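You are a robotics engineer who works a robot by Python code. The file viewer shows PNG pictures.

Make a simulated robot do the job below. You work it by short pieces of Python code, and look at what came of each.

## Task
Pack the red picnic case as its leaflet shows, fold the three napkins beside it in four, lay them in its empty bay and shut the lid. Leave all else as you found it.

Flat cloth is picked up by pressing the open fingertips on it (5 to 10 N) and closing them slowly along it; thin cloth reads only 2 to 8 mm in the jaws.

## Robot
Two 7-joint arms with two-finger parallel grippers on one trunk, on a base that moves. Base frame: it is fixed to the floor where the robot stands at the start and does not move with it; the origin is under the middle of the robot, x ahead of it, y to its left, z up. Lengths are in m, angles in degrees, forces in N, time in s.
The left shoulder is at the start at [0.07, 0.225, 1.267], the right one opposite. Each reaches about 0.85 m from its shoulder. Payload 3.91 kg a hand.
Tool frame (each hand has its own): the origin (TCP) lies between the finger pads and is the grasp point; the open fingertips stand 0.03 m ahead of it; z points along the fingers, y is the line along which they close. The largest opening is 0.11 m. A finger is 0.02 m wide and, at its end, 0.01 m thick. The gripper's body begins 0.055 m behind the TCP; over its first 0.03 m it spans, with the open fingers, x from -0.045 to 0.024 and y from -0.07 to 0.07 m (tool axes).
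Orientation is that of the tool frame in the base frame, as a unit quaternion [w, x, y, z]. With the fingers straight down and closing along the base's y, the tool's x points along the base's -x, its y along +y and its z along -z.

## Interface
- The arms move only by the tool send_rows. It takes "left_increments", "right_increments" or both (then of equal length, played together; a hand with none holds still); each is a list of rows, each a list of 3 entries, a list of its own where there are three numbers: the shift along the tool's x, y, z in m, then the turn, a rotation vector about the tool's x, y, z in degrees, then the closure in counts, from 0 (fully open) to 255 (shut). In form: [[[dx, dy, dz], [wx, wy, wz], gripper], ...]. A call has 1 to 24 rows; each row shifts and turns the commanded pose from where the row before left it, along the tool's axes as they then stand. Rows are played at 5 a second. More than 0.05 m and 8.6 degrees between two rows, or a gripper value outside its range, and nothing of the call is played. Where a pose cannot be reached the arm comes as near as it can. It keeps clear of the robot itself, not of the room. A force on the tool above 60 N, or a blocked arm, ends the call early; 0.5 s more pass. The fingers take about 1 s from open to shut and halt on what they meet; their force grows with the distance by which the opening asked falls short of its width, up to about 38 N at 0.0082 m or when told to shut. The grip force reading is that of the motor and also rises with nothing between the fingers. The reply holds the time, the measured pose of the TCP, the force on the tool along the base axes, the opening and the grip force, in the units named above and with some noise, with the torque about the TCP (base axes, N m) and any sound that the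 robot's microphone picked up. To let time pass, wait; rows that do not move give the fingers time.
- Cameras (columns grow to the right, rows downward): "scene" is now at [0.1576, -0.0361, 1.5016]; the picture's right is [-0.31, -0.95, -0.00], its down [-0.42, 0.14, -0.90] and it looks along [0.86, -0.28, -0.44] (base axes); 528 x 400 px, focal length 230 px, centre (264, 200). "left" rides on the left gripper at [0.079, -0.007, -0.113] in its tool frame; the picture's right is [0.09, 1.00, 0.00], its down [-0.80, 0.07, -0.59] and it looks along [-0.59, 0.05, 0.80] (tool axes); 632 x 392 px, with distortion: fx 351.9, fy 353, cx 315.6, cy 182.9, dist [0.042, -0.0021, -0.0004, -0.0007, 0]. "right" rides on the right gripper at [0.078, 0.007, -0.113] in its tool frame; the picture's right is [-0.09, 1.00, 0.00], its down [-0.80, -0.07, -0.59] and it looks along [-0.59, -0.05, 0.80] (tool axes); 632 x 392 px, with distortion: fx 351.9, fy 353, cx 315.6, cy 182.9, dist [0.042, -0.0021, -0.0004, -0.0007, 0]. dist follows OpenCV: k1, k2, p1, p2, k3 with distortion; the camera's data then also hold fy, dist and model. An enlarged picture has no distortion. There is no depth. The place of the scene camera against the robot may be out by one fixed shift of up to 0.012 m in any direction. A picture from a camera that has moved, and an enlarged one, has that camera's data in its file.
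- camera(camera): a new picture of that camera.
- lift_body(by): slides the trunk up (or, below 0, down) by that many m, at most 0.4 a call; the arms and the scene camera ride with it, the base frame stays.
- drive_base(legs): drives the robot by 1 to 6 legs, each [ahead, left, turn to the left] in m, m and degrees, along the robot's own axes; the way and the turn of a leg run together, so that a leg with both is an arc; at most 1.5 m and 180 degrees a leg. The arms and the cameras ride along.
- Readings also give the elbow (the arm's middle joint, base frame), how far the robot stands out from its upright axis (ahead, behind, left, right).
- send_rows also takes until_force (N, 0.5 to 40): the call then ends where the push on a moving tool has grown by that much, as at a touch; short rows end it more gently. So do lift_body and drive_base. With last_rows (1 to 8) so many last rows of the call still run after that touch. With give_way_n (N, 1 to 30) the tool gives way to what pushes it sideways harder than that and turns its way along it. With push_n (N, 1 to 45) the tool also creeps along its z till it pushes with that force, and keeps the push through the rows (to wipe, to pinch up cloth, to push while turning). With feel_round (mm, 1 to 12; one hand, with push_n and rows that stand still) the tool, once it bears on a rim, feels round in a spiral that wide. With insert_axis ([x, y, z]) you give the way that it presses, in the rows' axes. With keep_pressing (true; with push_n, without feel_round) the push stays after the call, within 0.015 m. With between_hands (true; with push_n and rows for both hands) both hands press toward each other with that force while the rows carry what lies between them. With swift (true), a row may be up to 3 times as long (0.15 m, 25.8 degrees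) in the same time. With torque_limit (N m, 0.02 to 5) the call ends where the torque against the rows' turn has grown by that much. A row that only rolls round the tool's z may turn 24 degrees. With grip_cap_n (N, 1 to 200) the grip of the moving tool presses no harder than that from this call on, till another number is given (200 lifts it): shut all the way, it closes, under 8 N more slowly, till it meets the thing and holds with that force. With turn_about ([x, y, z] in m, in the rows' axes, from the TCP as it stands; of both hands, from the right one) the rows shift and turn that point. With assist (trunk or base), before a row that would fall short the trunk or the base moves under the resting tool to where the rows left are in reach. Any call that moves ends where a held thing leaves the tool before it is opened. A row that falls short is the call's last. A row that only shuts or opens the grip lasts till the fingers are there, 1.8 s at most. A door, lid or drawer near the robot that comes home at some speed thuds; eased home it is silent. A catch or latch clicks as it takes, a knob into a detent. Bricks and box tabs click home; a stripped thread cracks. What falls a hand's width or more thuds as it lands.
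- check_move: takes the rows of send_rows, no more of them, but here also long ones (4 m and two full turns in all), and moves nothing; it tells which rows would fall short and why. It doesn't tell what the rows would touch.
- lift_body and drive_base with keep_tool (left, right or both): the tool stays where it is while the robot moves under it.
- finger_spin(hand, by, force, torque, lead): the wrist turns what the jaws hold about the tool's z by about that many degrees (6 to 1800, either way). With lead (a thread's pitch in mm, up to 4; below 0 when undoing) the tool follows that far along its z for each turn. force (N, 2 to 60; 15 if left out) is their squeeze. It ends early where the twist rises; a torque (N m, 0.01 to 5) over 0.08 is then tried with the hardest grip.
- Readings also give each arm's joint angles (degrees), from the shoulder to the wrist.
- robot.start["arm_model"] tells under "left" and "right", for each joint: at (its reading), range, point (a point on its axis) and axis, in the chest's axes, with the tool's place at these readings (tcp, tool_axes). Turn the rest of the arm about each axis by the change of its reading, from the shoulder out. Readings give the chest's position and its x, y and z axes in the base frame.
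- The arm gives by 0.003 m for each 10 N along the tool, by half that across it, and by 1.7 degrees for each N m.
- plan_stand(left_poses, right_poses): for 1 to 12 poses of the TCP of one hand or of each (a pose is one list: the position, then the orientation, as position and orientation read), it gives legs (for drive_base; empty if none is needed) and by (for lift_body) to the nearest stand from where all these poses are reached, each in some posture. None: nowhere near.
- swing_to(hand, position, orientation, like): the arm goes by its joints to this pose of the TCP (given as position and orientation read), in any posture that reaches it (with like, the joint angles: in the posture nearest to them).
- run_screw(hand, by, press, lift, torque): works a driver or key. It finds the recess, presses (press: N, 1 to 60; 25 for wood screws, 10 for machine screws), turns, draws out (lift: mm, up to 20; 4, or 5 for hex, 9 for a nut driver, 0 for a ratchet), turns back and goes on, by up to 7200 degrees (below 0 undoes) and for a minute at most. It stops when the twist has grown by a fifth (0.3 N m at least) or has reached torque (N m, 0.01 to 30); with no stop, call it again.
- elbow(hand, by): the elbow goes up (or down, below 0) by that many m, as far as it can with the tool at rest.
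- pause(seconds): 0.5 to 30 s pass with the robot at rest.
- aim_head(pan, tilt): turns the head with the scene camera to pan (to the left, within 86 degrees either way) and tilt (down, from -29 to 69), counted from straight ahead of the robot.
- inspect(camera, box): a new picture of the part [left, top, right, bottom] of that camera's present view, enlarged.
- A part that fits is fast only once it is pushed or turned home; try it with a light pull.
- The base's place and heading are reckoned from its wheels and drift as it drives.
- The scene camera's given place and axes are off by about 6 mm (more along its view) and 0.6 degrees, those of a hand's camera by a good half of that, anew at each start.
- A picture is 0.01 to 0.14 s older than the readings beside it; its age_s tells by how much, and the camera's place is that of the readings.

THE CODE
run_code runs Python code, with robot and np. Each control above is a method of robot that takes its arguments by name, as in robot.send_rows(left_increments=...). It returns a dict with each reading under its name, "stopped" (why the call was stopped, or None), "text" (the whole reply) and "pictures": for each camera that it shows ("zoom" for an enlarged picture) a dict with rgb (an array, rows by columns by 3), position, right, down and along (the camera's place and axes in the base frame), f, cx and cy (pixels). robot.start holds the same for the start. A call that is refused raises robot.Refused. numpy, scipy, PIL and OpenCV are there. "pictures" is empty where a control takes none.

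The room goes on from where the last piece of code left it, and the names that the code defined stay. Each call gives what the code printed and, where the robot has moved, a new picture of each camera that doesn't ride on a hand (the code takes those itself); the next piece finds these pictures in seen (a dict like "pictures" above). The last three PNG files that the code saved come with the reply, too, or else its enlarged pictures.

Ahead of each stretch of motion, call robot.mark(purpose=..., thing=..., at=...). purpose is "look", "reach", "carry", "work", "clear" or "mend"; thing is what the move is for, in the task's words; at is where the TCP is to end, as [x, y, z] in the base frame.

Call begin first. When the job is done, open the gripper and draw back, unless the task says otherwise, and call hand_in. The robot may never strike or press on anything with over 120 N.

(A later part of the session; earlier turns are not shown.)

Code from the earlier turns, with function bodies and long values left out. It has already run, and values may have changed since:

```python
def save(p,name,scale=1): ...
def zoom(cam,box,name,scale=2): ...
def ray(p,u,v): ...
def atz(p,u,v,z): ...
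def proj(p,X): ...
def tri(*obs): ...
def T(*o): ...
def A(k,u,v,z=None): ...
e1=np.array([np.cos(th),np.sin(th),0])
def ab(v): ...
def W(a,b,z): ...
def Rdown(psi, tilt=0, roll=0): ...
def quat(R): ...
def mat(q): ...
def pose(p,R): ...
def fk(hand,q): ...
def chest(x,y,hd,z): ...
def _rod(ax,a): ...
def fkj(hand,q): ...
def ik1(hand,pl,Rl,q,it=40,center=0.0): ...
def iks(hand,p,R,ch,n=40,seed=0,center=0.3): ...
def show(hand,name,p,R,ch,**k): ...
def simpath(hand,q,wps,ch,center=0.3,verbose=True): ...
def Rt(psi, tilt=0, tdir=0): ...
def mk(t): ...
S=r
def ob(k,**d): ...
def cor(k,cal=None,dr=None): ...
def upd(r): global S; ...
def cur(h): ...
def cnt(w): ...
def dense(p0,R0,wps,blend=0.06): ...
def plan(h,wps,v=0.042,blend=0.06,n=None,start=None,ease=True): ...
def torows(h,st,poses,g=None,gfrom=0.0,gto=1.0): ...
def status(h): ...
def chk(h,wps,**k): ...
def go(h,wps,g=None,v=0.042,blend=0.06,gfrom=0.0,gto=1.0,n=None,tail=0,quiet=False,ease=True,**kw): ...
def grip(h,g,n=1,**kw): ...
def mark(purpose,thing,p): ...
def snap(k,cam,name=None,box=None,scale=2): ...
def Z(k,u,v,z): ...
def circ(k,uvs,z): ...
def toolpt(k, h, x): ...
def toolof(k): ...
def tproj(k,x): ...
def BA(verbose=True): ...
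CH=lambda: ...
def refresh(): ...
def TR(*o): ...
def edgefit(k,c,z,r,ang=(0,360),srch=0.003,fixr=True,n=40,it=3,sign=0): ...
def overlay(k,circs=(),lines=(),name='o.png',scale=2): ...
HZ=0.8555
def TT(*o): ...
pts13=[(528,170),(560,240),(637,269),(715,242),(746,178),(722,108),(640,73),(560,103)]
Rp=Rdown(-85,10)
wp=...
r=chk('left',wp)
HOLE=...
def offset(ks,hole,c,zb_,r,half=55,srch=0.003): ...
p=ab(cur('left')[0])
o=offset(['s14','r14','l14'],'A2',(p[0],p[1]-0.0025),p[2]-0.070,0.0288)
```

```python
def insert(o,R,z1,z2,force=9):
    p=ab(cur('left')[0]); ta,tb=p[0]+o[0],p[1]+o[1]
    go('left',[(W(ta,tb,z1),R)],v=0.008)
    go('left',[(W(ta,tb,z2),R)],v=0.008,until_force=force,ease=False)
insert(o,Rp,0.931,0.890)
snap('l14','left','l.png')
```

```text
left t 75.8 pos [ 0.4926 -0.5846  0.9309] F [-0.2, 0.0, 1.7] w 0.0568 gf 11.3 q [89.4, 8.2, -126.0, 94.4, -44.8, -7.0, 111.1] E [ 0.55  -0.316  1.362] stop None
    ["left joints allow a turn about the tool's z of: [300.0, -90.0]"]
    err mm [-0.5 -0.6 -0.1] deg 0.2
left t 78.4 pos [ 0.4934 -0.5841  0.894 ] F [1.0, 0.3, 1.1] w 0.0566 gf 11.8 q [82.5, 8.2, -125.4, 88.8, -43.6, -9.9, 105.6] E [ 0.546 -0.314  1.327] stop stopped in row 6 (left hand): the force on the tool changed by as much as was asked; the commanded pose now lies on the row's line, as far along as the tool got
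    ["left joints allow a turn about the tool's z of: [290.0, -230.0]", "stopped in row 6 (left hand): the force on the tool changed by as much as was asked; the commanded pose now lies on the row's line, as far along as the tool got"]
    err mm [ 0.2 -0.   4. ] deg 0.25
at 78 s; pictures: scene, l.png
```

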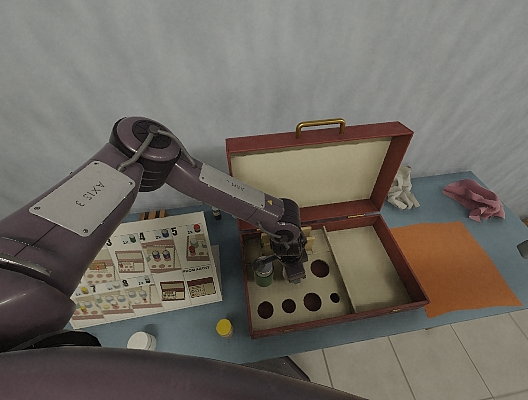

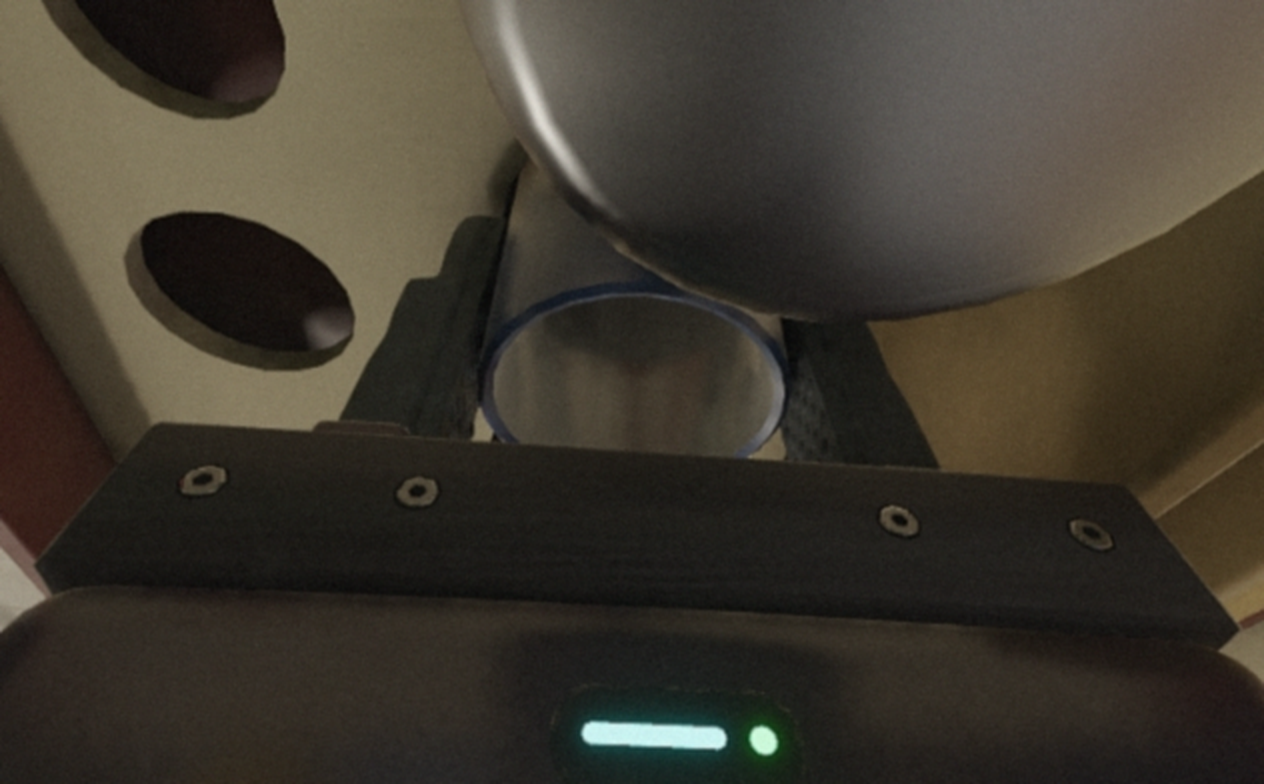

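```python
mark('clear','left blue cup',W(0.493,-0.584,1.02))
grip('left',cnt(0.070))
Rc_=Rdown(-85,30); Tg=W(0.7718,-0.4343,0.892); zt_=Rc_[:,2]
mark('reach','right blue cup',Tg)
wp=[(W(0.493,-0.584,1.04),Rp,0.04),(W(0.56,-0.36,1.17),Rdown(-75,12)),(W(0.73,-0.30,1.15),Rdown(-80,22)),(Tg-0.14*zt_,Rc_,0.04),(Tg-0.075*zt_,Rc_)]
r=chk('left',wp); r2=chk('left',wp+[(Tg,Rc_)])
simpath('left',np.array(S['left_joint angles']),[(str(i),w[0],w[1]) for i,w in enumerate(wp+[(Tg,Rc_)])],CH(),center=0.1)
```

```text
left t 79.1 pos [ 0.4931 -0.5839  0.8945] F [2.2, -0.8, 0.1] w 0.0696 gf 0.0 q [82.5, 8.2, -125.4, 88.9, -43.7, -9.9, 105.6] E [ 0.546 -0.314  1.327] stop None
    ["left joints allow a turn about the tool's z of: [290.0, -230.0]"]
check: 20 every row is in reach
check: 22 every row is in reach
   0 [  89.   18. -103.  103.  -68.   -8.  110.] E [ 0.56 -0.27  1.37] W [ 0.5  -0.54  1.3 ] m 16 jump 8
   1 [ 114.   67. -105.  129.  -77.    9.  100.] E [ 0.48 -0.03  1.43] W [ 0.53 -0.31  1.43] m 7 jump 6
   2 [ 102.   67. -103.   92.  -70.   17.   59.] E [ 0.48 -0.03  1.4 ] W [ 0.7  -0.22  1.4 ] m 8 jump 7
   3 [ 77.  54. -95.  73. -51.  18.  49.] E [ 0.52 -0.08  1.33] W [ 0.74 -0.25  1.25] m 18 jump 5
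   4 [ 69.  45. -92.  64. -48.  16.  46.] E [ 0.53 -0.12  1.3 ] W [ 0.74 -0.28  1.19] m 34 jump 4
   5 [ 63.  32. -90.  46. -44.  17.  41.] E [ 0.53 -0.18  1.26] W [ 0.75 -0.32  1.13] m 38 jump 7
at 79 s; pictures: scene
```

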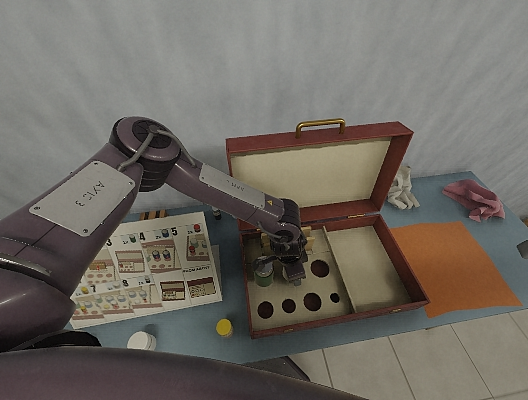

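```python
go('left',wp,v=0.045,g=cnt(0.068))
snap('l15','left','l.png')
snap('s15','scene','z1.png',[150,130,270,221])
```

```text
left t 84.0 pos [ 0.77   -0.3961  0.9555] F [1.7, -0.1, 1.5] w 0.0696 gf 0.0 q [84.0, 44.2, -120.8, 68.3, -28.9, 24.4, 61.7] E [ 0.543 -0.13   1.345] stop None
    ["left joints allow a turn about the tool's z of: [250.0, -150.0]"]
    err mm [ 1.4  0.9 -1.5] deg 0.15
at 84 s; pictures: scene, l.png, z1.png
```

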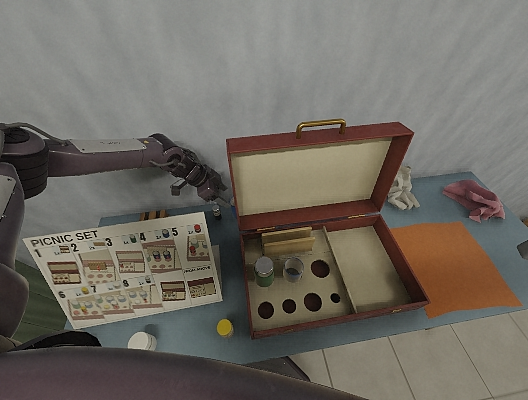

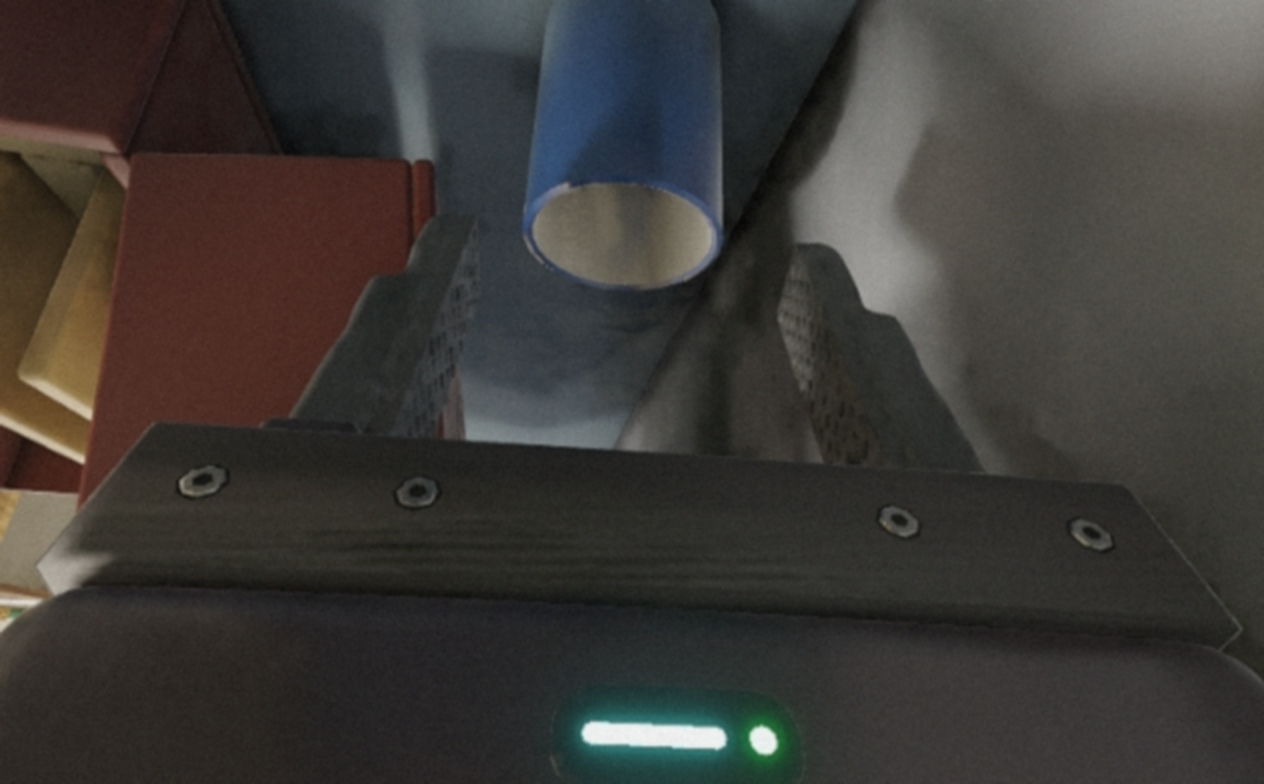

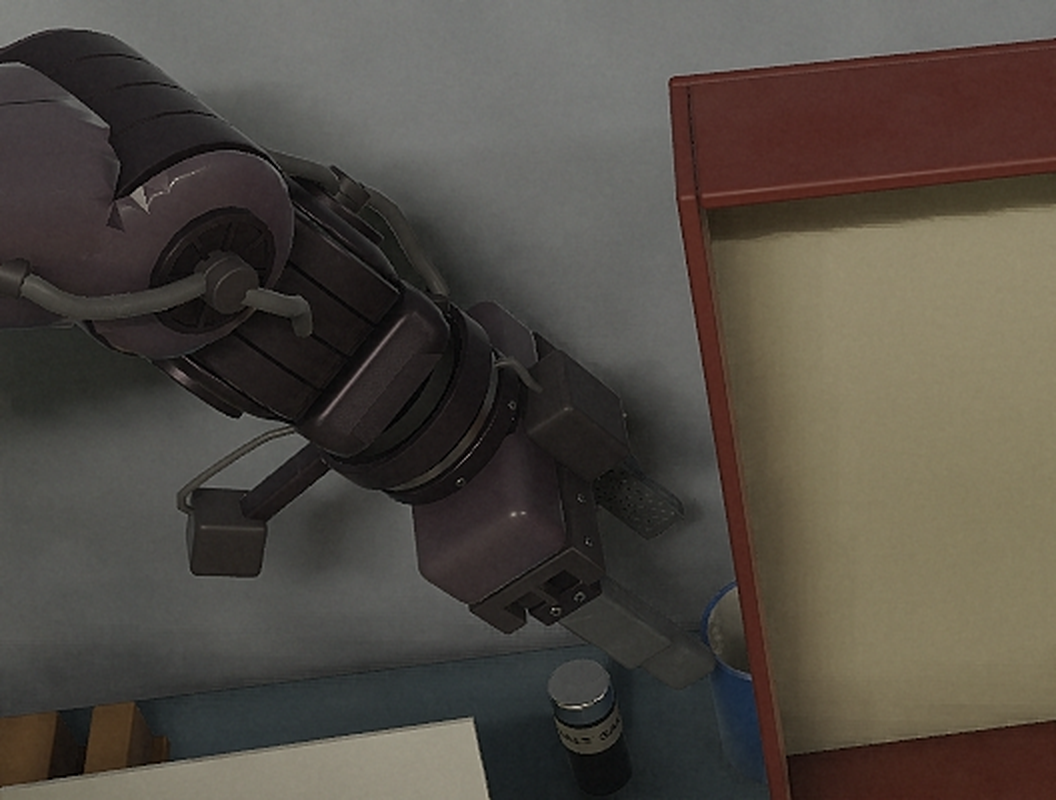

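```python
for z in (0.896,0.898,0.900): print(z,circ('l15',[(523,230),(555,271),(625,291),(697,275),(724,240),(690,198),(620,177),(555,190)],z)[:2])
o_,d_=ray(cor('l15'),432/2,161/2); o_,d_=ab(o_),ab(d_)
for b_ in (-0.436,-0.439,-0.442): print('lid corner',o_+d_*(b_-o_[1])/d_[1])
print('wall',Z('l15',860,0,.818),Z('l15',720,262,.818))
```

```text
0.896 (array([ 0.7727, -0.4512]), np.float64(0.0294))
0.898 (array([ 0.7723, -0.4482]), np.float64(0.0289))
0.9 (array([ 0.7719, -0.4452]), np.float64(0.0284))
lid corner [ 0.7174 -0.436   0.8888]
lid corner [ 0.7168 -0.439   0.8865]
lid corner [ 0.7162 -0.442   0.8841]
wall [ 0.8389 -0.4199  0.818 ] [ 0.8393 -0.575   0.818 ]
at 84 s; pictures: none, as the robot has not moved
```

```python
Tg=W(0.7722,-0.4348,0.892)
go('left',[(Tg,Rc_)],v=0.012,until_force=9,ease=False)
if not S['stopped']:
    grip('left',255,grip_cap_n=16)
snap('l16','left','l.png')
```

```text
left t 87.2 pos [ 0.772  -0.4349  0.8929] F [2.6, 3.0, 2.0] w 0.0694 gf 0.0 q [74.0, 33.1, -118.7, 53.9, -24.5, 25.7, 62.2] E [ 0.547 -0.183  1.298] stop None
    ["left joints allow a turn about the tool's z of: [250.0, -360.0]"]
    err mm [-0.2 -0.1  0.9] deg 0.21
left t 88.3 pos [ 0.7707 -0.436   0.8919] F [2.5, 0.5, 1.9] w 0.0577 gf 14.8 q [73.8, 33.2, -118.4, 54.3, -24.3, 25.1, 62.4] E [ 0.547 -0.182  1.297] stop None
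    ["left joints allow a turn about the tool's z of: [250.0, -360.0]"]
at 88 s; pictures: scene, l.png
```

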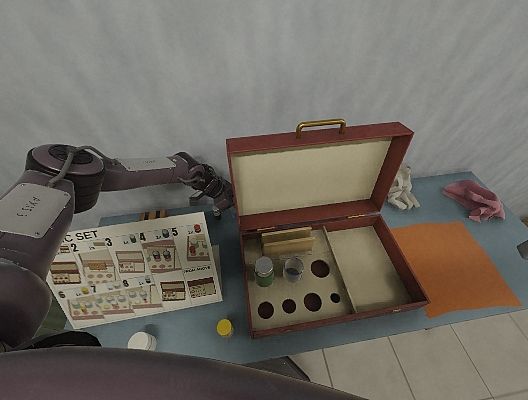

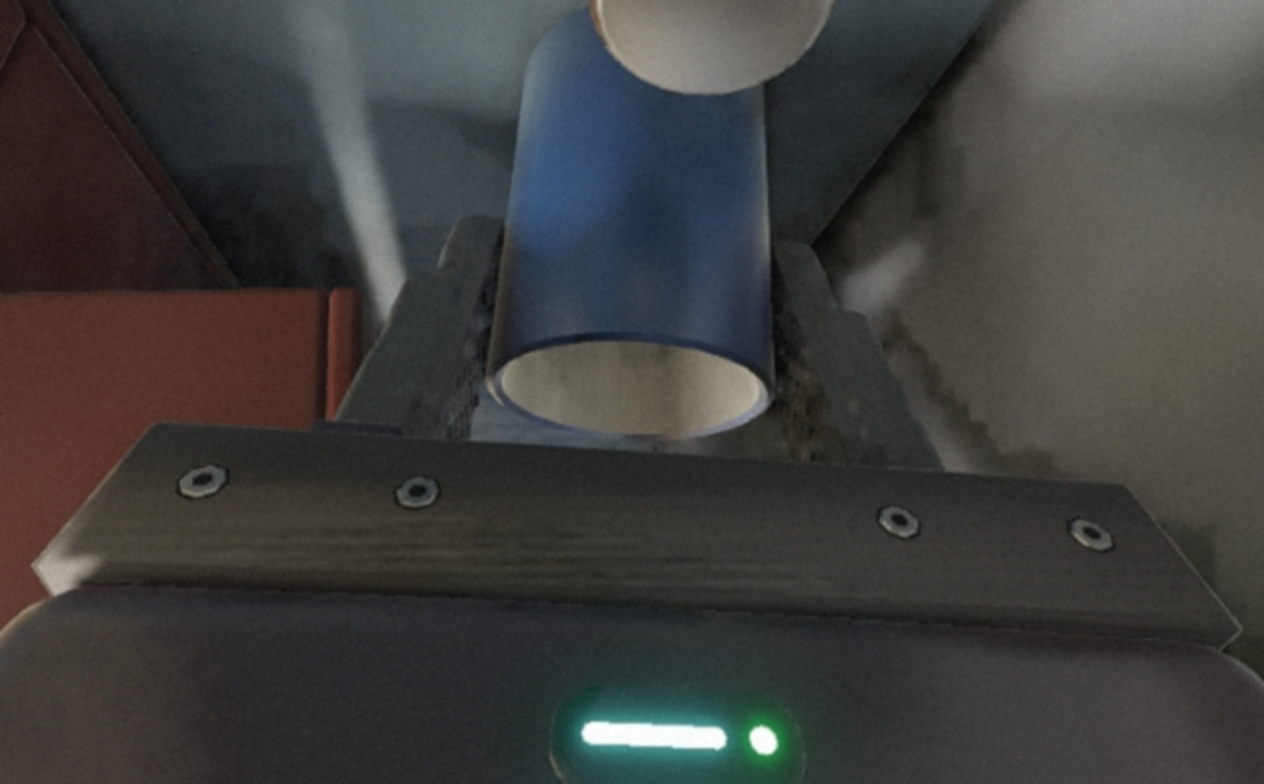

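```python
Rq=Rdown(-55,30)
mark('carry','right blue cup',W(0.4869,-0.669,0.899))
wp=[(W(0.773,-0.414,0.975),Rc_,0.015),(W(0.768,-0.34,1.05),Rc_,0.03),(W(0.73,-0.29,1.195),Rdown(-80,30),0.04),(W(0.55,-0.37,1.20),Rdown(-70,30)),(W(0.487,-0.655,1.07),Rq,0.05),(W(0.4869,-0.669,0.948),Rq)]
r=chk('left',wp); r2=chk('left',wp+[(W(0.4869,-0.669,0.895),Rq)])
if 'every row' in r['text'] and 'every row' in r2['text']:
    go('left',wp,v=0.04)
    snap('s17','scene','z1.png',[270,230,360,298])
    snap('r17','right','z2.png',[450,0,602,110])
    snap('l17','left','l.png',[230,0,400,105])
```

```text
check: 24 every row is in reach
check: 24 every row is in reach
left t 95.6 pos [ 0.4868 -0.6684  0.9471] F [1.5, -0.2, 0.7] w 0.0577 gf 14.8 q [84.5, 1.9, -122.8, 93.0, -38.8, -31.5, 140.5] E [ 0.537 -0.346  1.339] stop None
    ["left joints allow a turn about the tool's z of: [340.0, -190.0]"]
    err mm [-0.1  0.6 -0.9] deg 0.35
at 96 s; pictures: scene, z1.png, z2.png, l.png
```

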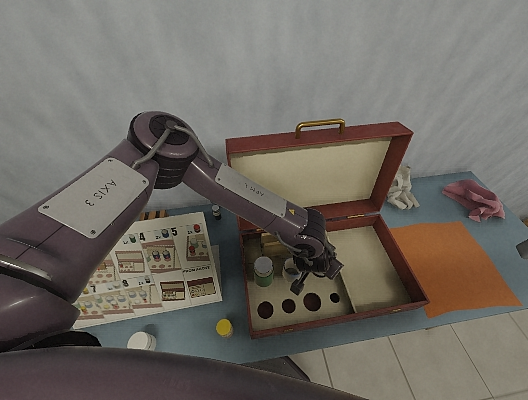

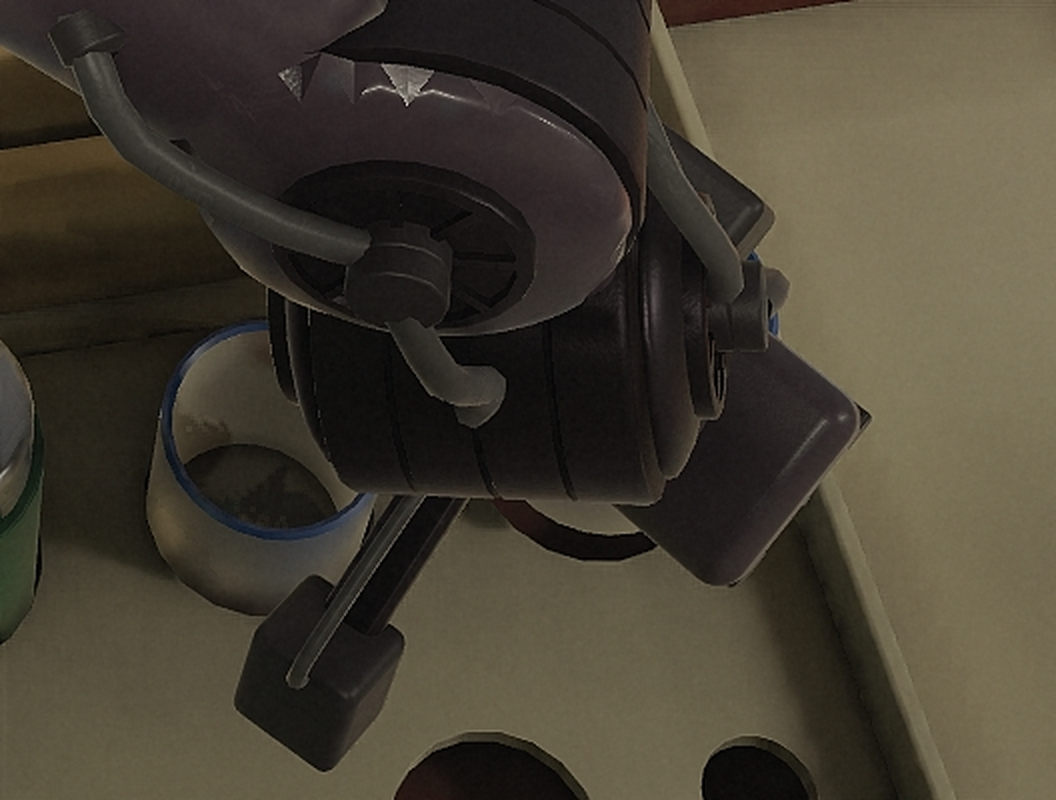

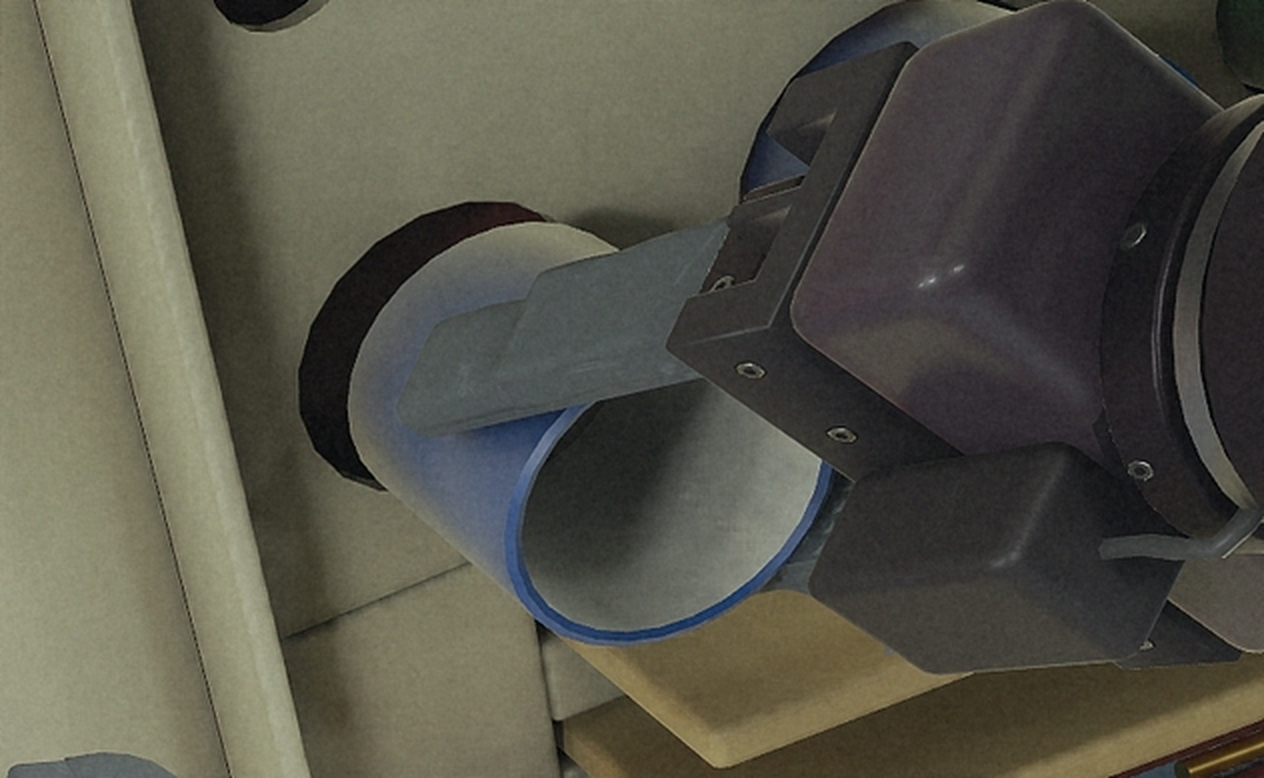

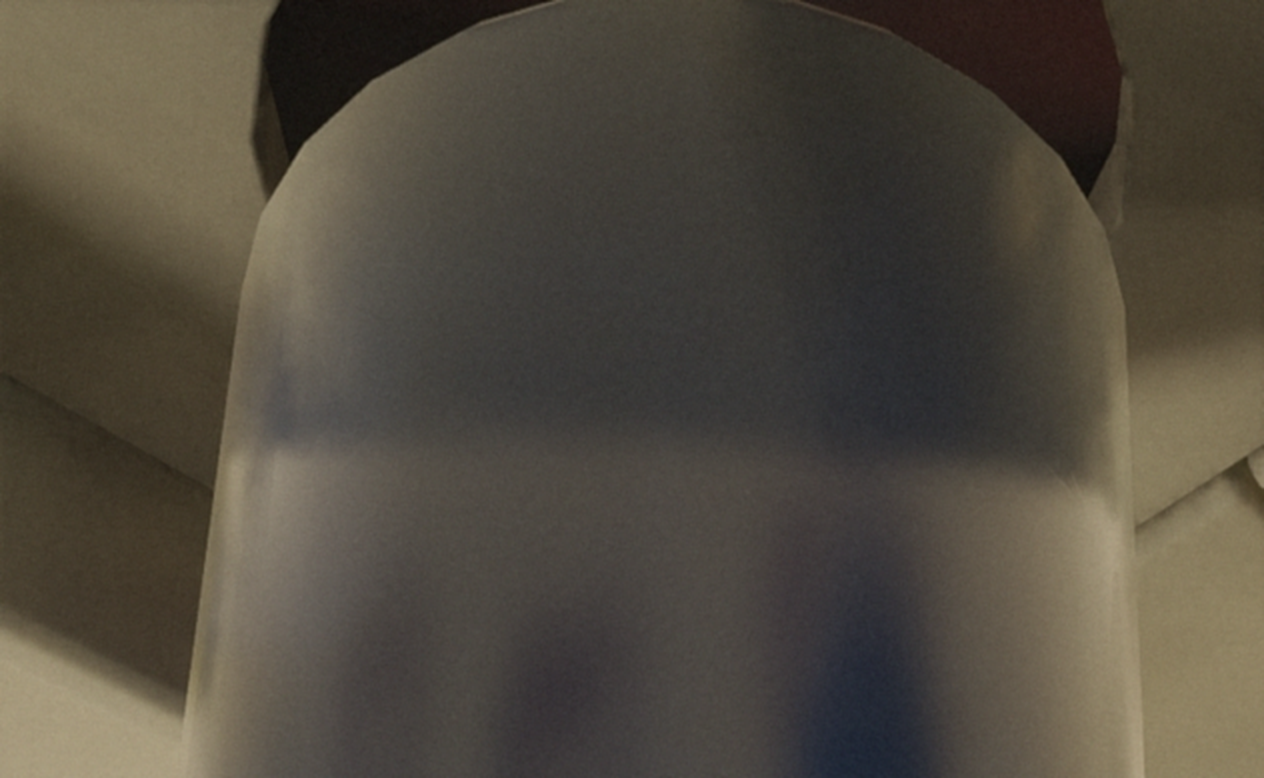

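```python
p=ab(cur('left')[0]); c0=(p[0]+0.0049,p[1]-0.007)
o=offset(['s17','r17'],'A3',c0,p[2]-0.072,0.0288,half=35)
print(edgefit('l17',c0,p[2]-0.072,0.0288,(60,190)), edgefit('r17',c0,p[2]+0.007,0.0288,(-150,40)))
```

```text
s17 hole (array([ 0.4921, -0.6759]), 0.03, 0.08) item (array([ 0.4909, -0.6747]), 0.0288, 0.1) off [ 0.0012 -0.0012]
r17 hole (array([ 0.4918, -0.6769]), 0.03, 0.08) item (array([ 0.4909, -0.675 ]), 0.0288, 0.04) off [ 0.0009 -0.0019]
move by [ 0.0015 -0.0015] dz 0.0010272000632246029 res [-0.0001 -0.      0.0001  0.      0.0002]
(array([ 0.4922, -0.6772]), 0.0288, 0.09) (array([ 0.4895, -0.6733]), 0.0288, 0.61)
at 96 s; pictures: o0.png, o1.png
```

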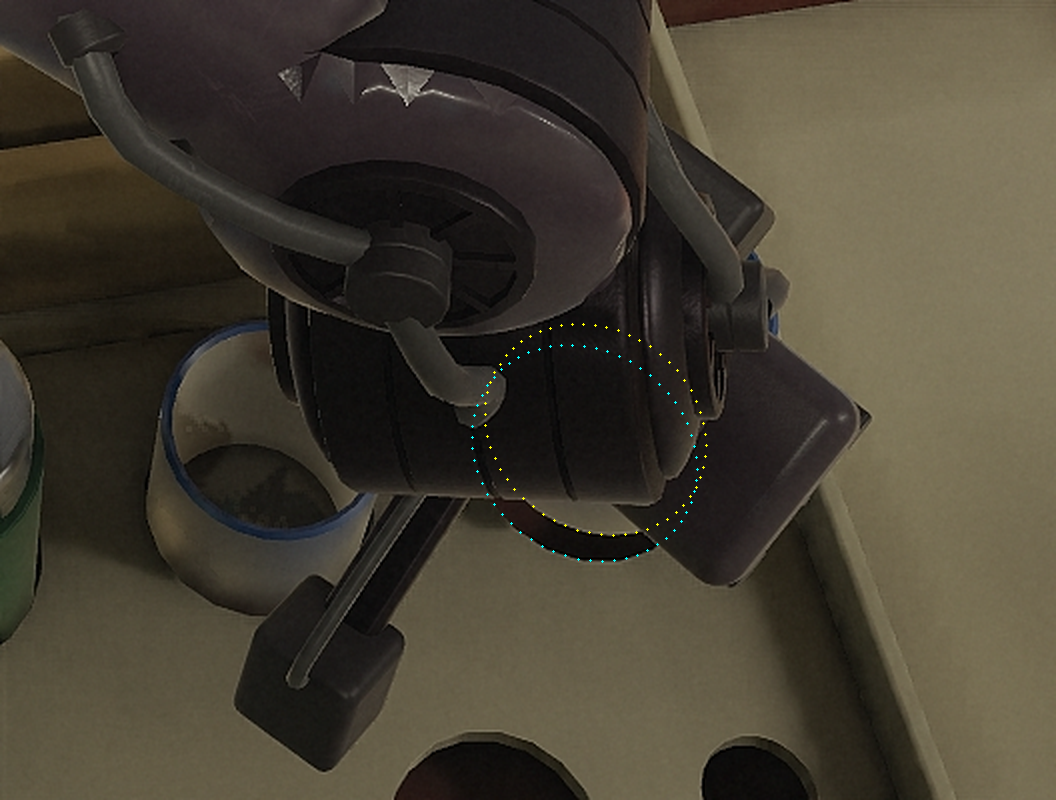

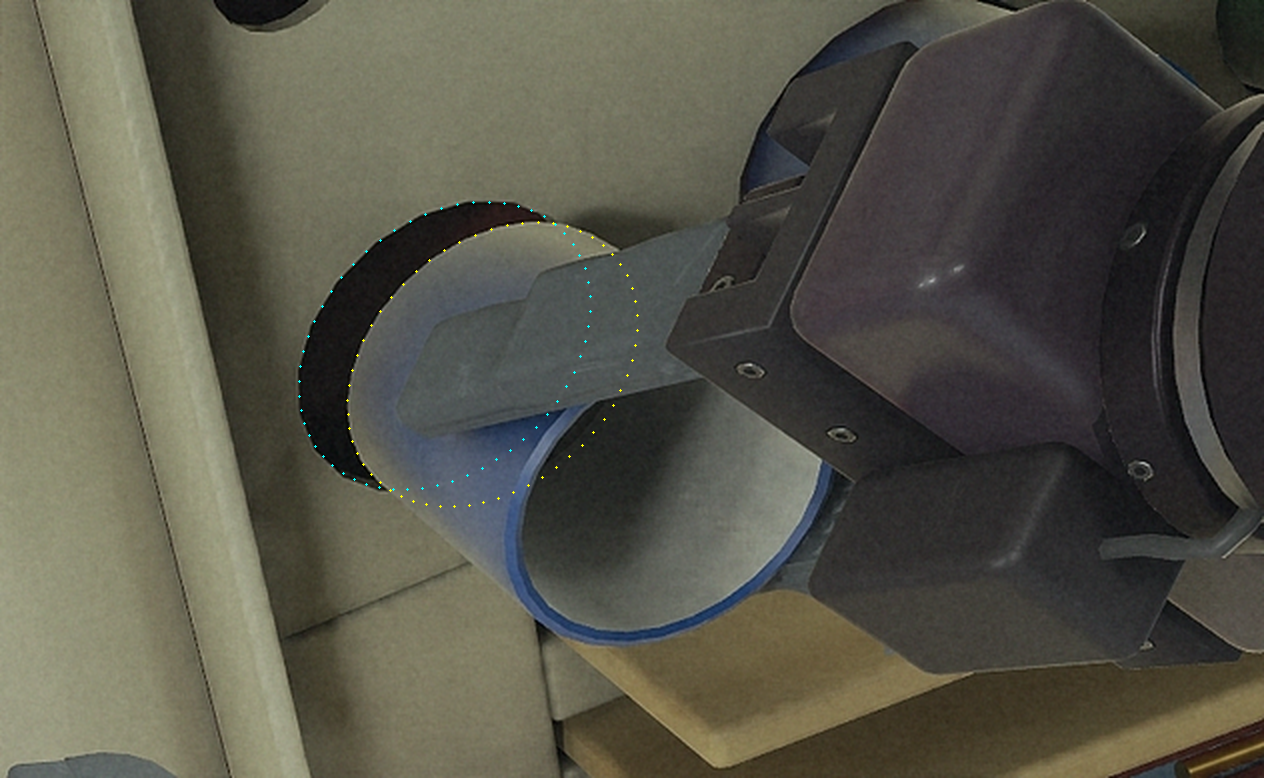

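```python
insert([0.0013,-0.0014],Rq,0.935,0.893)
snap('l17','left','l.png')
print(ab(atz(cor('s3'),449/2,654/2,0.878)),ab(atz(cor('s1'),707/2,475/2,0.878)))
print(tri((cor('s3'),449/2,654/2),(cor('z1'),194/2,677/2)))
```

```text
left t 96.5 pos [ 0.4883 -0.6697  0.9351] F [2.6, 1.3, 1.5] w 0.0577 gf 14.8 q [82.9, 1.3, -123.7, 91.1, -37.2, -32.2, 139.4] E [ 0.535 -0.349  1.331] stop None
    ["left joints allow a turn about the tool's z of: [330.0, -180.0]"]
    err mm [0.2 0.  0.1] deg 0.27
left t 98.8 pos [ 0.4877 -0.6704  0.8999] F [2.4, 0.6, 1.6] w 0.0577 gf 14.5 q [76.9, 1.5, -124.2, 86.1, -32.4, -33.3, 133.0] E [ 0.529 -0.345  1.299] stop stopped in row 6 (left hand): the force on the tool changed by as much as was asked; the commanded pose now lies on the row's line, as far along as the tool got
    ["left joints allow a turn about the tool's z of: [330.0, -180.0]", "stopped in row 6 (left hand): the force on the tool changed by as much as was asked; the commanded pose now lies on the row's line, as far along as the tool got"]
    err mm [-0.4 -0.6  6.9] deg 0.28
[ 0.3733 -0.3708  0.878 ] [ 0.3756 -0.3684  0.878 ]
(array([ 0.4848, -0.2053,  0.8788]), [0.0008, 0.0008])
at 99 s; pictures: scene, l.png
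```

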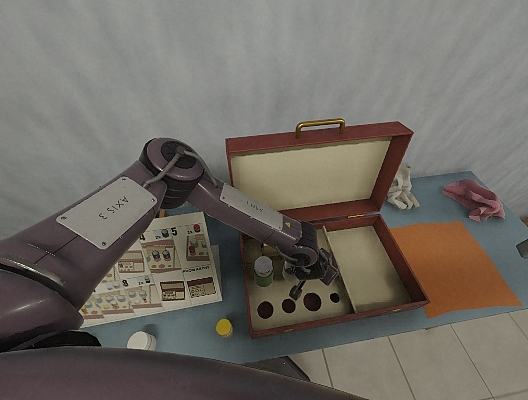

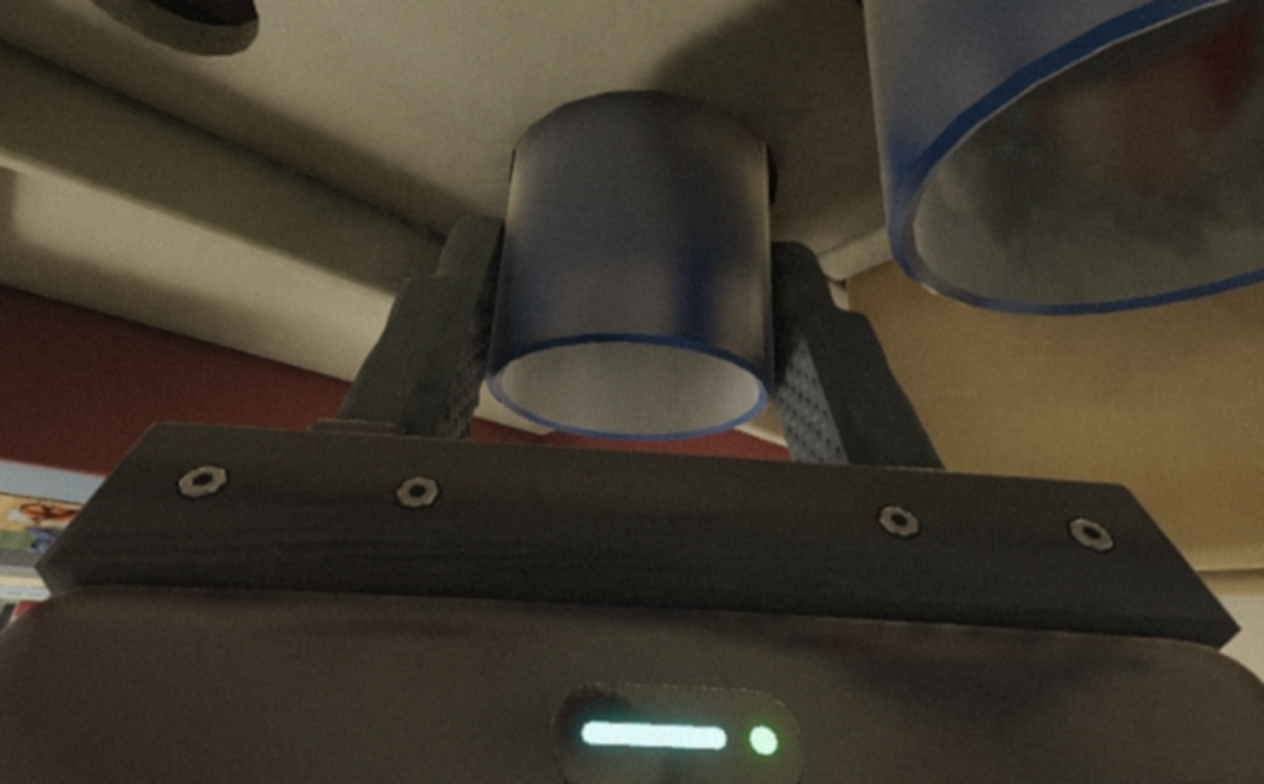

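```python
mark('clear','right blue cup',W(0.47,-0.64,1.0))
grip('left',cnt(0.070))
red=Z('s1',439,535,0.879); wj=Z('s1',557,510,0.879); print(red,wj,Z('s3',277,682,0.879), TR(('s1',557,510),('s3',277,682)))
p0=cur('left')[0]
for yaw in (20,45,65):
    wp=[(p0+np.array([0,0,0.06])-0.03*Rq[:,2],Rq,0.03),(W(0.44,-0.45,1.05),Rdown(-50,10)),(W(0.42,-0.2,1.04),Rdown((yaw-30)/2,0)),(W(red[0],red[1],1.01),Rdown(yaw),0.03),(W(red[0],red[1],0.955),Rdown(yaw))]
    chk('left',wp+[(W(red[0],red[1],0.887),Rdown(yaw))])
    simpath('left',np.array(S['left_joint angles']),[(str(i),w[0],w[1]) for i,w in enumerate(wp)],CH(),center=0.1)
```

```text
left t 99.3 pos [ 0.489  -0.6695  0.9001] F [1.7, -0.4, 1.0] w 0.0697 gf 0.1 q [77.0, 1.7, -124.2, 86.1, -32.4, -33.2, 132.9] E [ 0.529 -0.344  1.299] stop None
    ["left joints allow a turn about the tool's z of: [330.0, -180.0]"]
[0.3799 0.0073 0.879 ] [ 0.376  -0.1496  0.879 ] [ 0.3785 -0.1525  0.879 ] (array([ 0.3789, -0.1503,  0.8736]), [0.0006, 0.0006])
check: 23 left hand would fall short: row 11, 12, 13, 14 (row 11: joint 4, 5 at its end (1 is at the shoulder); short by 0.022 m and 4.0 degrees; another posture of the arm reaches the last pose; with assist the robot looks for a place from which the rows are in reach)
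   0 [ 66.  14. -96.  98. -55. -45. 124.] E [ 0.53 -0.28  1.26] W [ 0.46 -0.55  1.21] m 29 jump 11
   1 [  88.   36. -105.  133.  -75.  -21.  157.] E [ 0.56 -0.17  1.37] W [ 0.43 -0.43  1.31] m 7 jump 8
  FAIL 2 0.44 [  90.   53. -110.  143.  -75.  -22.  164.]
check: 24 left hand would fall short: row 12, 13, 14, 15, 16, 17, 18, 19, 20, 21, 22 (row 12: joint 4, 5 at its end (1 is at the shoulder); short by 0.03 m and 7.0 degrees; another posture of the arm reaches the last pose; with assist the robot looks for a place from which the rows are in reach)
   0 [ 66.  14. -96.  98. -55. -45. 124.] E [ 0.53 -0.28  1.26] W [ 0.46 -0.55  1.21] m 29 jump 11
   1 [  88.   36. -105.  133.  -75.  -21.  157.] E [ 0.56 -0.17  1.37] W [ 0.43 -0.43  1.31] m 7 jump 8
  FAIL 2 0.44 [  90.   52. -110.  143.  -75.  -22.  168.]
check: 24 left hand would fall short: row 10, 11, 12, 13, 14, 15, 16, 17, 18, 19, 20, 21, 22 (row 10: joint 4, 5, 7 at its end (1 is at the shoulder); short by 0.012 m and 3.0 degrees; another posture of the arm reaches the last pose; with assist the robot looks for a place from which the rows are in reach)
   0 [ 66.  14. -96.  98. -55. -45. 124.] E [ 0.53 -0.28  1.26] W [ 0.46 -0.55  1.21] m 29 jump 11
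   1 [  88.   36. -105.  133.  -75.  -21.  157.] E [ 0.56 -0.17  1.37] W [ 0.43 -0.43  1.31] m 7 jump 8
  FAIL 2 0.44 [  88.   52. -108.  143.  -77.  -22.  172.]
at 99 s; pictures: scene
```

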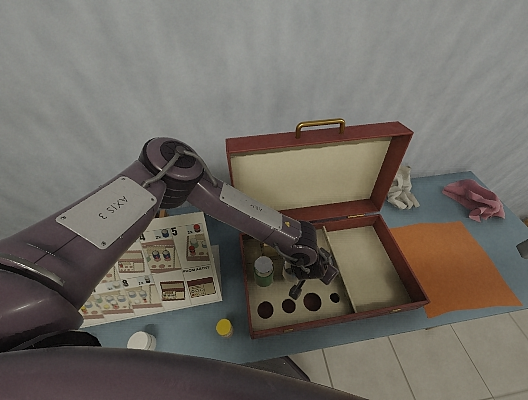

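```python
c0,Rch=CH()
def jarpath(y_red,y_white,y_h,lean=0):
    L=[('up',p0+np.array([0,0,0.06])-0.03*Rq[:,2],Rq),('a',W(0.41,-0.45,1.0),Rdown(-60)),('b',W(0.42,-0.2,0.975),Rt((y_red-60)/2,-lean)),('red up',W(0.38,0.007,0.955),Rdown(y_red)),('red',W(0.38,0.007,0.885),Rdown(y_red)),('red up',W(0.38,0.007,0.965),Rdown(y_red)),
    ('b',W(0.42,-0.2,0.975),Rt((y_red-60)/2,-lean)),('B1 up',W(0.40,-0.485,0.985),Rdown(-70)),('B1',W(0.40,-0.485,0.89),Rdown(-70)),('B1 up',W(0.40,-0.485,0.96),Rdown(-70)),('h up',W(0.374,-0.37,0.955),Rdown(y_h)),('h',W(0.374,-0.37,0.885),Rdown(y_h)),('h up',W(0.374,-0.37,0.98),Rdown(y_h)),
    ('B2',W(0.40,-0.553,0.89),Rdown(-80)),('a',W(0.41,-0.45,0.97),Rdown(-60)),('w up',W(0.378,-0.15,0.955),Rdown(y_white)),('w',W(0.378,-0.15,0.885),Rdown(y_white)),('w up',W(0.40,-0.17,0.975),Rdown(y_white)),('B3 up',W(0.4,-0.623,0.98),Rdown(-85)),('B3',W(0.4,-0.623,0.89),Rdown(-85))]
    return L
for dz,da in ((0.063,0),(0.0,-0.08)):
    print(dz,da); ch=(c0+np.array([0,0,dz])+da*e1,Rch)
    q,_=ik1('left',Rch.T@(p0-ch[0]),Rch.T@Rq,S['left_joint angles'])
    simpath('left',q,jarpath(0,-20,-60),ch,center=0.1)
```

```text
0.063 0
   up [  60.   14. -101.   91.  -40.  -46.  112.] E [ 0.52 -0.28  1.29] W [ 0.46 -0.54  1.21] m 28 jump 12
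   a [  64.   30. -101.  115.  -77.  -30.  135.] E [ 0.54 -0.2   1.32] W [ 0.45 -0.46  1.25] m 7 jump 8
   b [ 39.  87. -93. 129. -44. -33. 109.] E [0.39 0.04 1.41] W [ 0.45 -0.17  1.23] m 10 jump 7
   red up [ 12. 106. -95. 114.  -8.  -8. 111.] E [0.36 0.05 1.5 ] W [0.38 0.02 1.22] m 16 jump 6
   red [  6.  92. -91. 101.  -5.  -9. 112.] E [0.37 0.05 1.43] W [0.38 0.02 1.15] m 34 jump 5
   red up [  3. 108. -88. 115.  -5.  -7. 113.] E [0.37 0.04 1.51] W [0.38 0.02 1.23] m 29 jump 5
   b [ 11.  86. -64. 128. -45. -33. 108.] E [0.39 0.04 1.41] W [ 0.45 -0.17  1.23] m 16 jump 7
   B1 up [  64.   22. -103.  108.  -76.  -30.  127.] E [ 0.53 -0.24  1.31] W [ 0.44 -0.5   1.24] m 4 jump 8
   B1 [  52.   21. -104.   93.  -62.  -37.  108.] E [ 0.5  -0.23  1.26] W [ 0.44 -0.48  1.14] m 13 jump 6
   B1 up [  58.   23. -100.  104.  -75.  -34.  121.] E [ 0.52 -0.23  1.29] W [ 0.44 -0.49  1.21] m 9 jump 5
   h up [  52.   45. -103.  121.  -66.  -44.  122.] E [ 0.5  -0.11  1.3 ] W [ 0.43 -0.37  1.2 ] m 11 jump 6
   h [ 38.  44. -98. 108. -53. -47. 102.] E [ 0.46 -0.1   1.26] W [ 0.43 -0.35  1.13] m 22 jump 7
   h up [ 45.  46. -92. 124. -77. -45. 125.] E [ 0.48 -0.1   1.28] W [ 0.43 -0.37  1.22] m 7 jump 7
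   B2 [ 50.   9. -98.  80. -66. -36.  97.] E [ 0.48 -0.29  1.24] W [ 0.44 -0.55  1.14] m 9 jump 8
   a [ 57.  30. -99. 110. -75. -35. 129.] E [ 0.52 -0.19  1.29] W [ 0.45 -0.46  1.22] m 9 jump 7
   w up [ 21.  94. -90. 128. -25. -32. 105.] E [0.37 0.05 1.44] W [ 0.4  -0.12  1.21] m 11 jump 7
   w [ 13.  82. -87. 114. -19. -31. 101.] E [0.38 0.04 1.38] W [ 0.4  -0.12  1.14] m 20 jump 5
   w up [ 15.  93. -76. 130. -35. -32. 112.] E [0.38 0.05 1.44] W [ 0.43 -0.14  1.23] m 14 jump 5
   B3 up [  69.   -4. -106.   80.  -72.  -18.  111.] E [ 0.5  -0.37  1.33] W [ 0.42 -0.63  1.24] m 5 jump 8
   B3 [  56.   -6. -106.   64.  -64.  -25.   95.] E [ 0.47 -0.37  1.27] W [ 0.43 -0.62  1.15] m 15 jump 6
0.0 -0.08
   up [ 72.  17. -99.  90. -48. -33. 117.] E [ 0.47 -0.27  1.29] W [ 0.45 -0.55  1.21] m 33 jump 11
   a [  83.   34. -105.  115.  -75.  -13.  131.] E [ 0.48 -0.18  1.34] W [ 0.43 -0.45  1.26] m 9 jump 7
   b [ 65.  88. -98. 127. -63. -19. 115.] E [0.32 0.04 1.36] W [ 0.44 -0.19  1.24] m 11 jump 7
   red up [ 41. 113. -96. 114. -35.  -2. 110.] E [0.22 0.06 1.45] W [0.38 0.01 1.22] m 17 jump 5
   red [ 32. 101. -97. 105. -25.  -4. 112.] E [0.27 0.05 1.41] W [0.38 0.01 1.15] m 32 jump 4
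   red up [ 31. 115. -89. 116. -32.  -1. 112.] E [0.23 0.05 1.47] W [0.38 0.01 1.23] m 28 jump 5
   b [ 32.  88. -64. 127. -65. -20. 115.] E [0.31 0.04 1.36] W [ 0.44 -0.19  1.24] m 17 jump 6
   B1 up [  82.   26. -107.  109.  -73.  -13.  123.] E [ 0.48 -0.22  1.33] W [ 0.42 -0.49  1.25] m 3 jump 8
   B1 [  69.   24. -109.   96.  -65.  -22.  112.] E [ 0.46 -0.23  1.27] W [ 0.43 -0.49  1.15] m 14 jump 4
   B1 up [  77.   26. -106.  106.  -72.  -17.  120.] E [ 0.47 -0.22  1.31] W [ 0.42 -0.49  1.22] m 12 jump 4
   h up [  74.   49. -109.  124.  -69.  -26.  123.] E [ 0.45 -0.11  1.31] W [ 0.41 -0.37  1.21] m 13 jump 6
   h [  60.   47. -105.  112.  -62.  -33.  111.] E [ 0.43 -0.11  1.26] W [ 0.41 -0.36  1.14] m 17 jump 5
   h up [  72.   50. -102.  127.  -76.  -24.  126.] E [ 0.44 -0.1   1.31] W [ 0.4  -0.37  1.24] m 8 jump 5
   B2 [  68.   12. -106.   84.  -67.  -19.  103.] E [ 0.45 -0.29  1.26] W [ 0.42 -0.55  1.15] m 10 jump 8
   a [  78.   34. -105.  111.  -73.  -17.  127.] E [ 0.47 -0.18  1.32] W [ 0.43 -0.45  1.23] m 11 jump 6
   w up [ 49.  99. -94. 129. -50. -21. 114.] E [0.27 0.05 1.39] W [ 0.4  -0.13  1.21] m 12 jump 7
   w [ 37.  89. -92. 118. -38. -24. 109.] E [0.31 0.04 1.36] W [ 0.4  -0.13  1.14] m 18 jump 4
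   w up [ 40.  96. -77. 129. -57. -19. 120.] E [0.29 0.05 1.39] W [ 0.42 -0.15  1.24] m 15 jump 5
   B3 up [  85.   -1. -110.   81.  -70.   -2.  109.] E [ 0.45 -0.36  1.34] W [ 0.4  -0.62  1.24] m 4 jump 7
   B3 [  71.   -3. -110.   68.  -65.  -11.   98.] E [ 0.43 -0.37  1.27] W [ 0.41 -0.62  1.15] m 16 jump 5
at 99 s; pictures: none, as the robot has not moved
```

```python
print(S['trunk travel left (down, up)'])
upd(robot.lift_body(by=0.063)); status('left'); print(S['chest position'],S['trunk travel left (down, up)'])
mark('reach','red jar',W(0.38,0.007,0.885))
wp=[(W(0.43,-0.62,1.005),Rdown(-62,18),0.04),(W(0.40,-0.42,0.995),Rdown(-60)),(W(0.40,-0.2,0.97),Rdown(-30)),(W(0.378,0.007,0.955),Rdown(0))]
r=chk('left',wp+[(W(0.38,0.007,0.885),Rdown(0))])
if 'every row' in r['text']:
    go('left',wp,v=0.045)
    snap('l18','left','l.png'); snap('l18a','left','z1.png',[200,0,440,150])
```

```text
[-0.873, 0.067]
left t 100.7 pos [ 0.4882 -0.6706  0.9623] F [1.8, 0.5, 1.7] w 0.0697 gf 0.0 q [76.8, 1.5, -124.1, 85.9, -32.5, -33.3, 132.8] E [ 0.529 -0.345  1.362] stop None
[0.2655, -0.346, 1.441] [-0.936, 0.004]
check: 20 every row is in reach
left t 105.3 pos [0.3783 0.0084 0.9546] F [1.9, 0.4, 1.2] w 0.0697 gf 0.1 q [58.2, 112.8, -128.1, 113.4, -21.8, -10.2, 100.3] E [0.279 0.066 1.483] stop None
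    ["left joints allow a turn about the tool's z of: [280.0, -90.0]"]
    err mm [ 0.3  1.4 -0.4] deg 0.2
at 105 s; pictures: scene, l.png, z1.png
```

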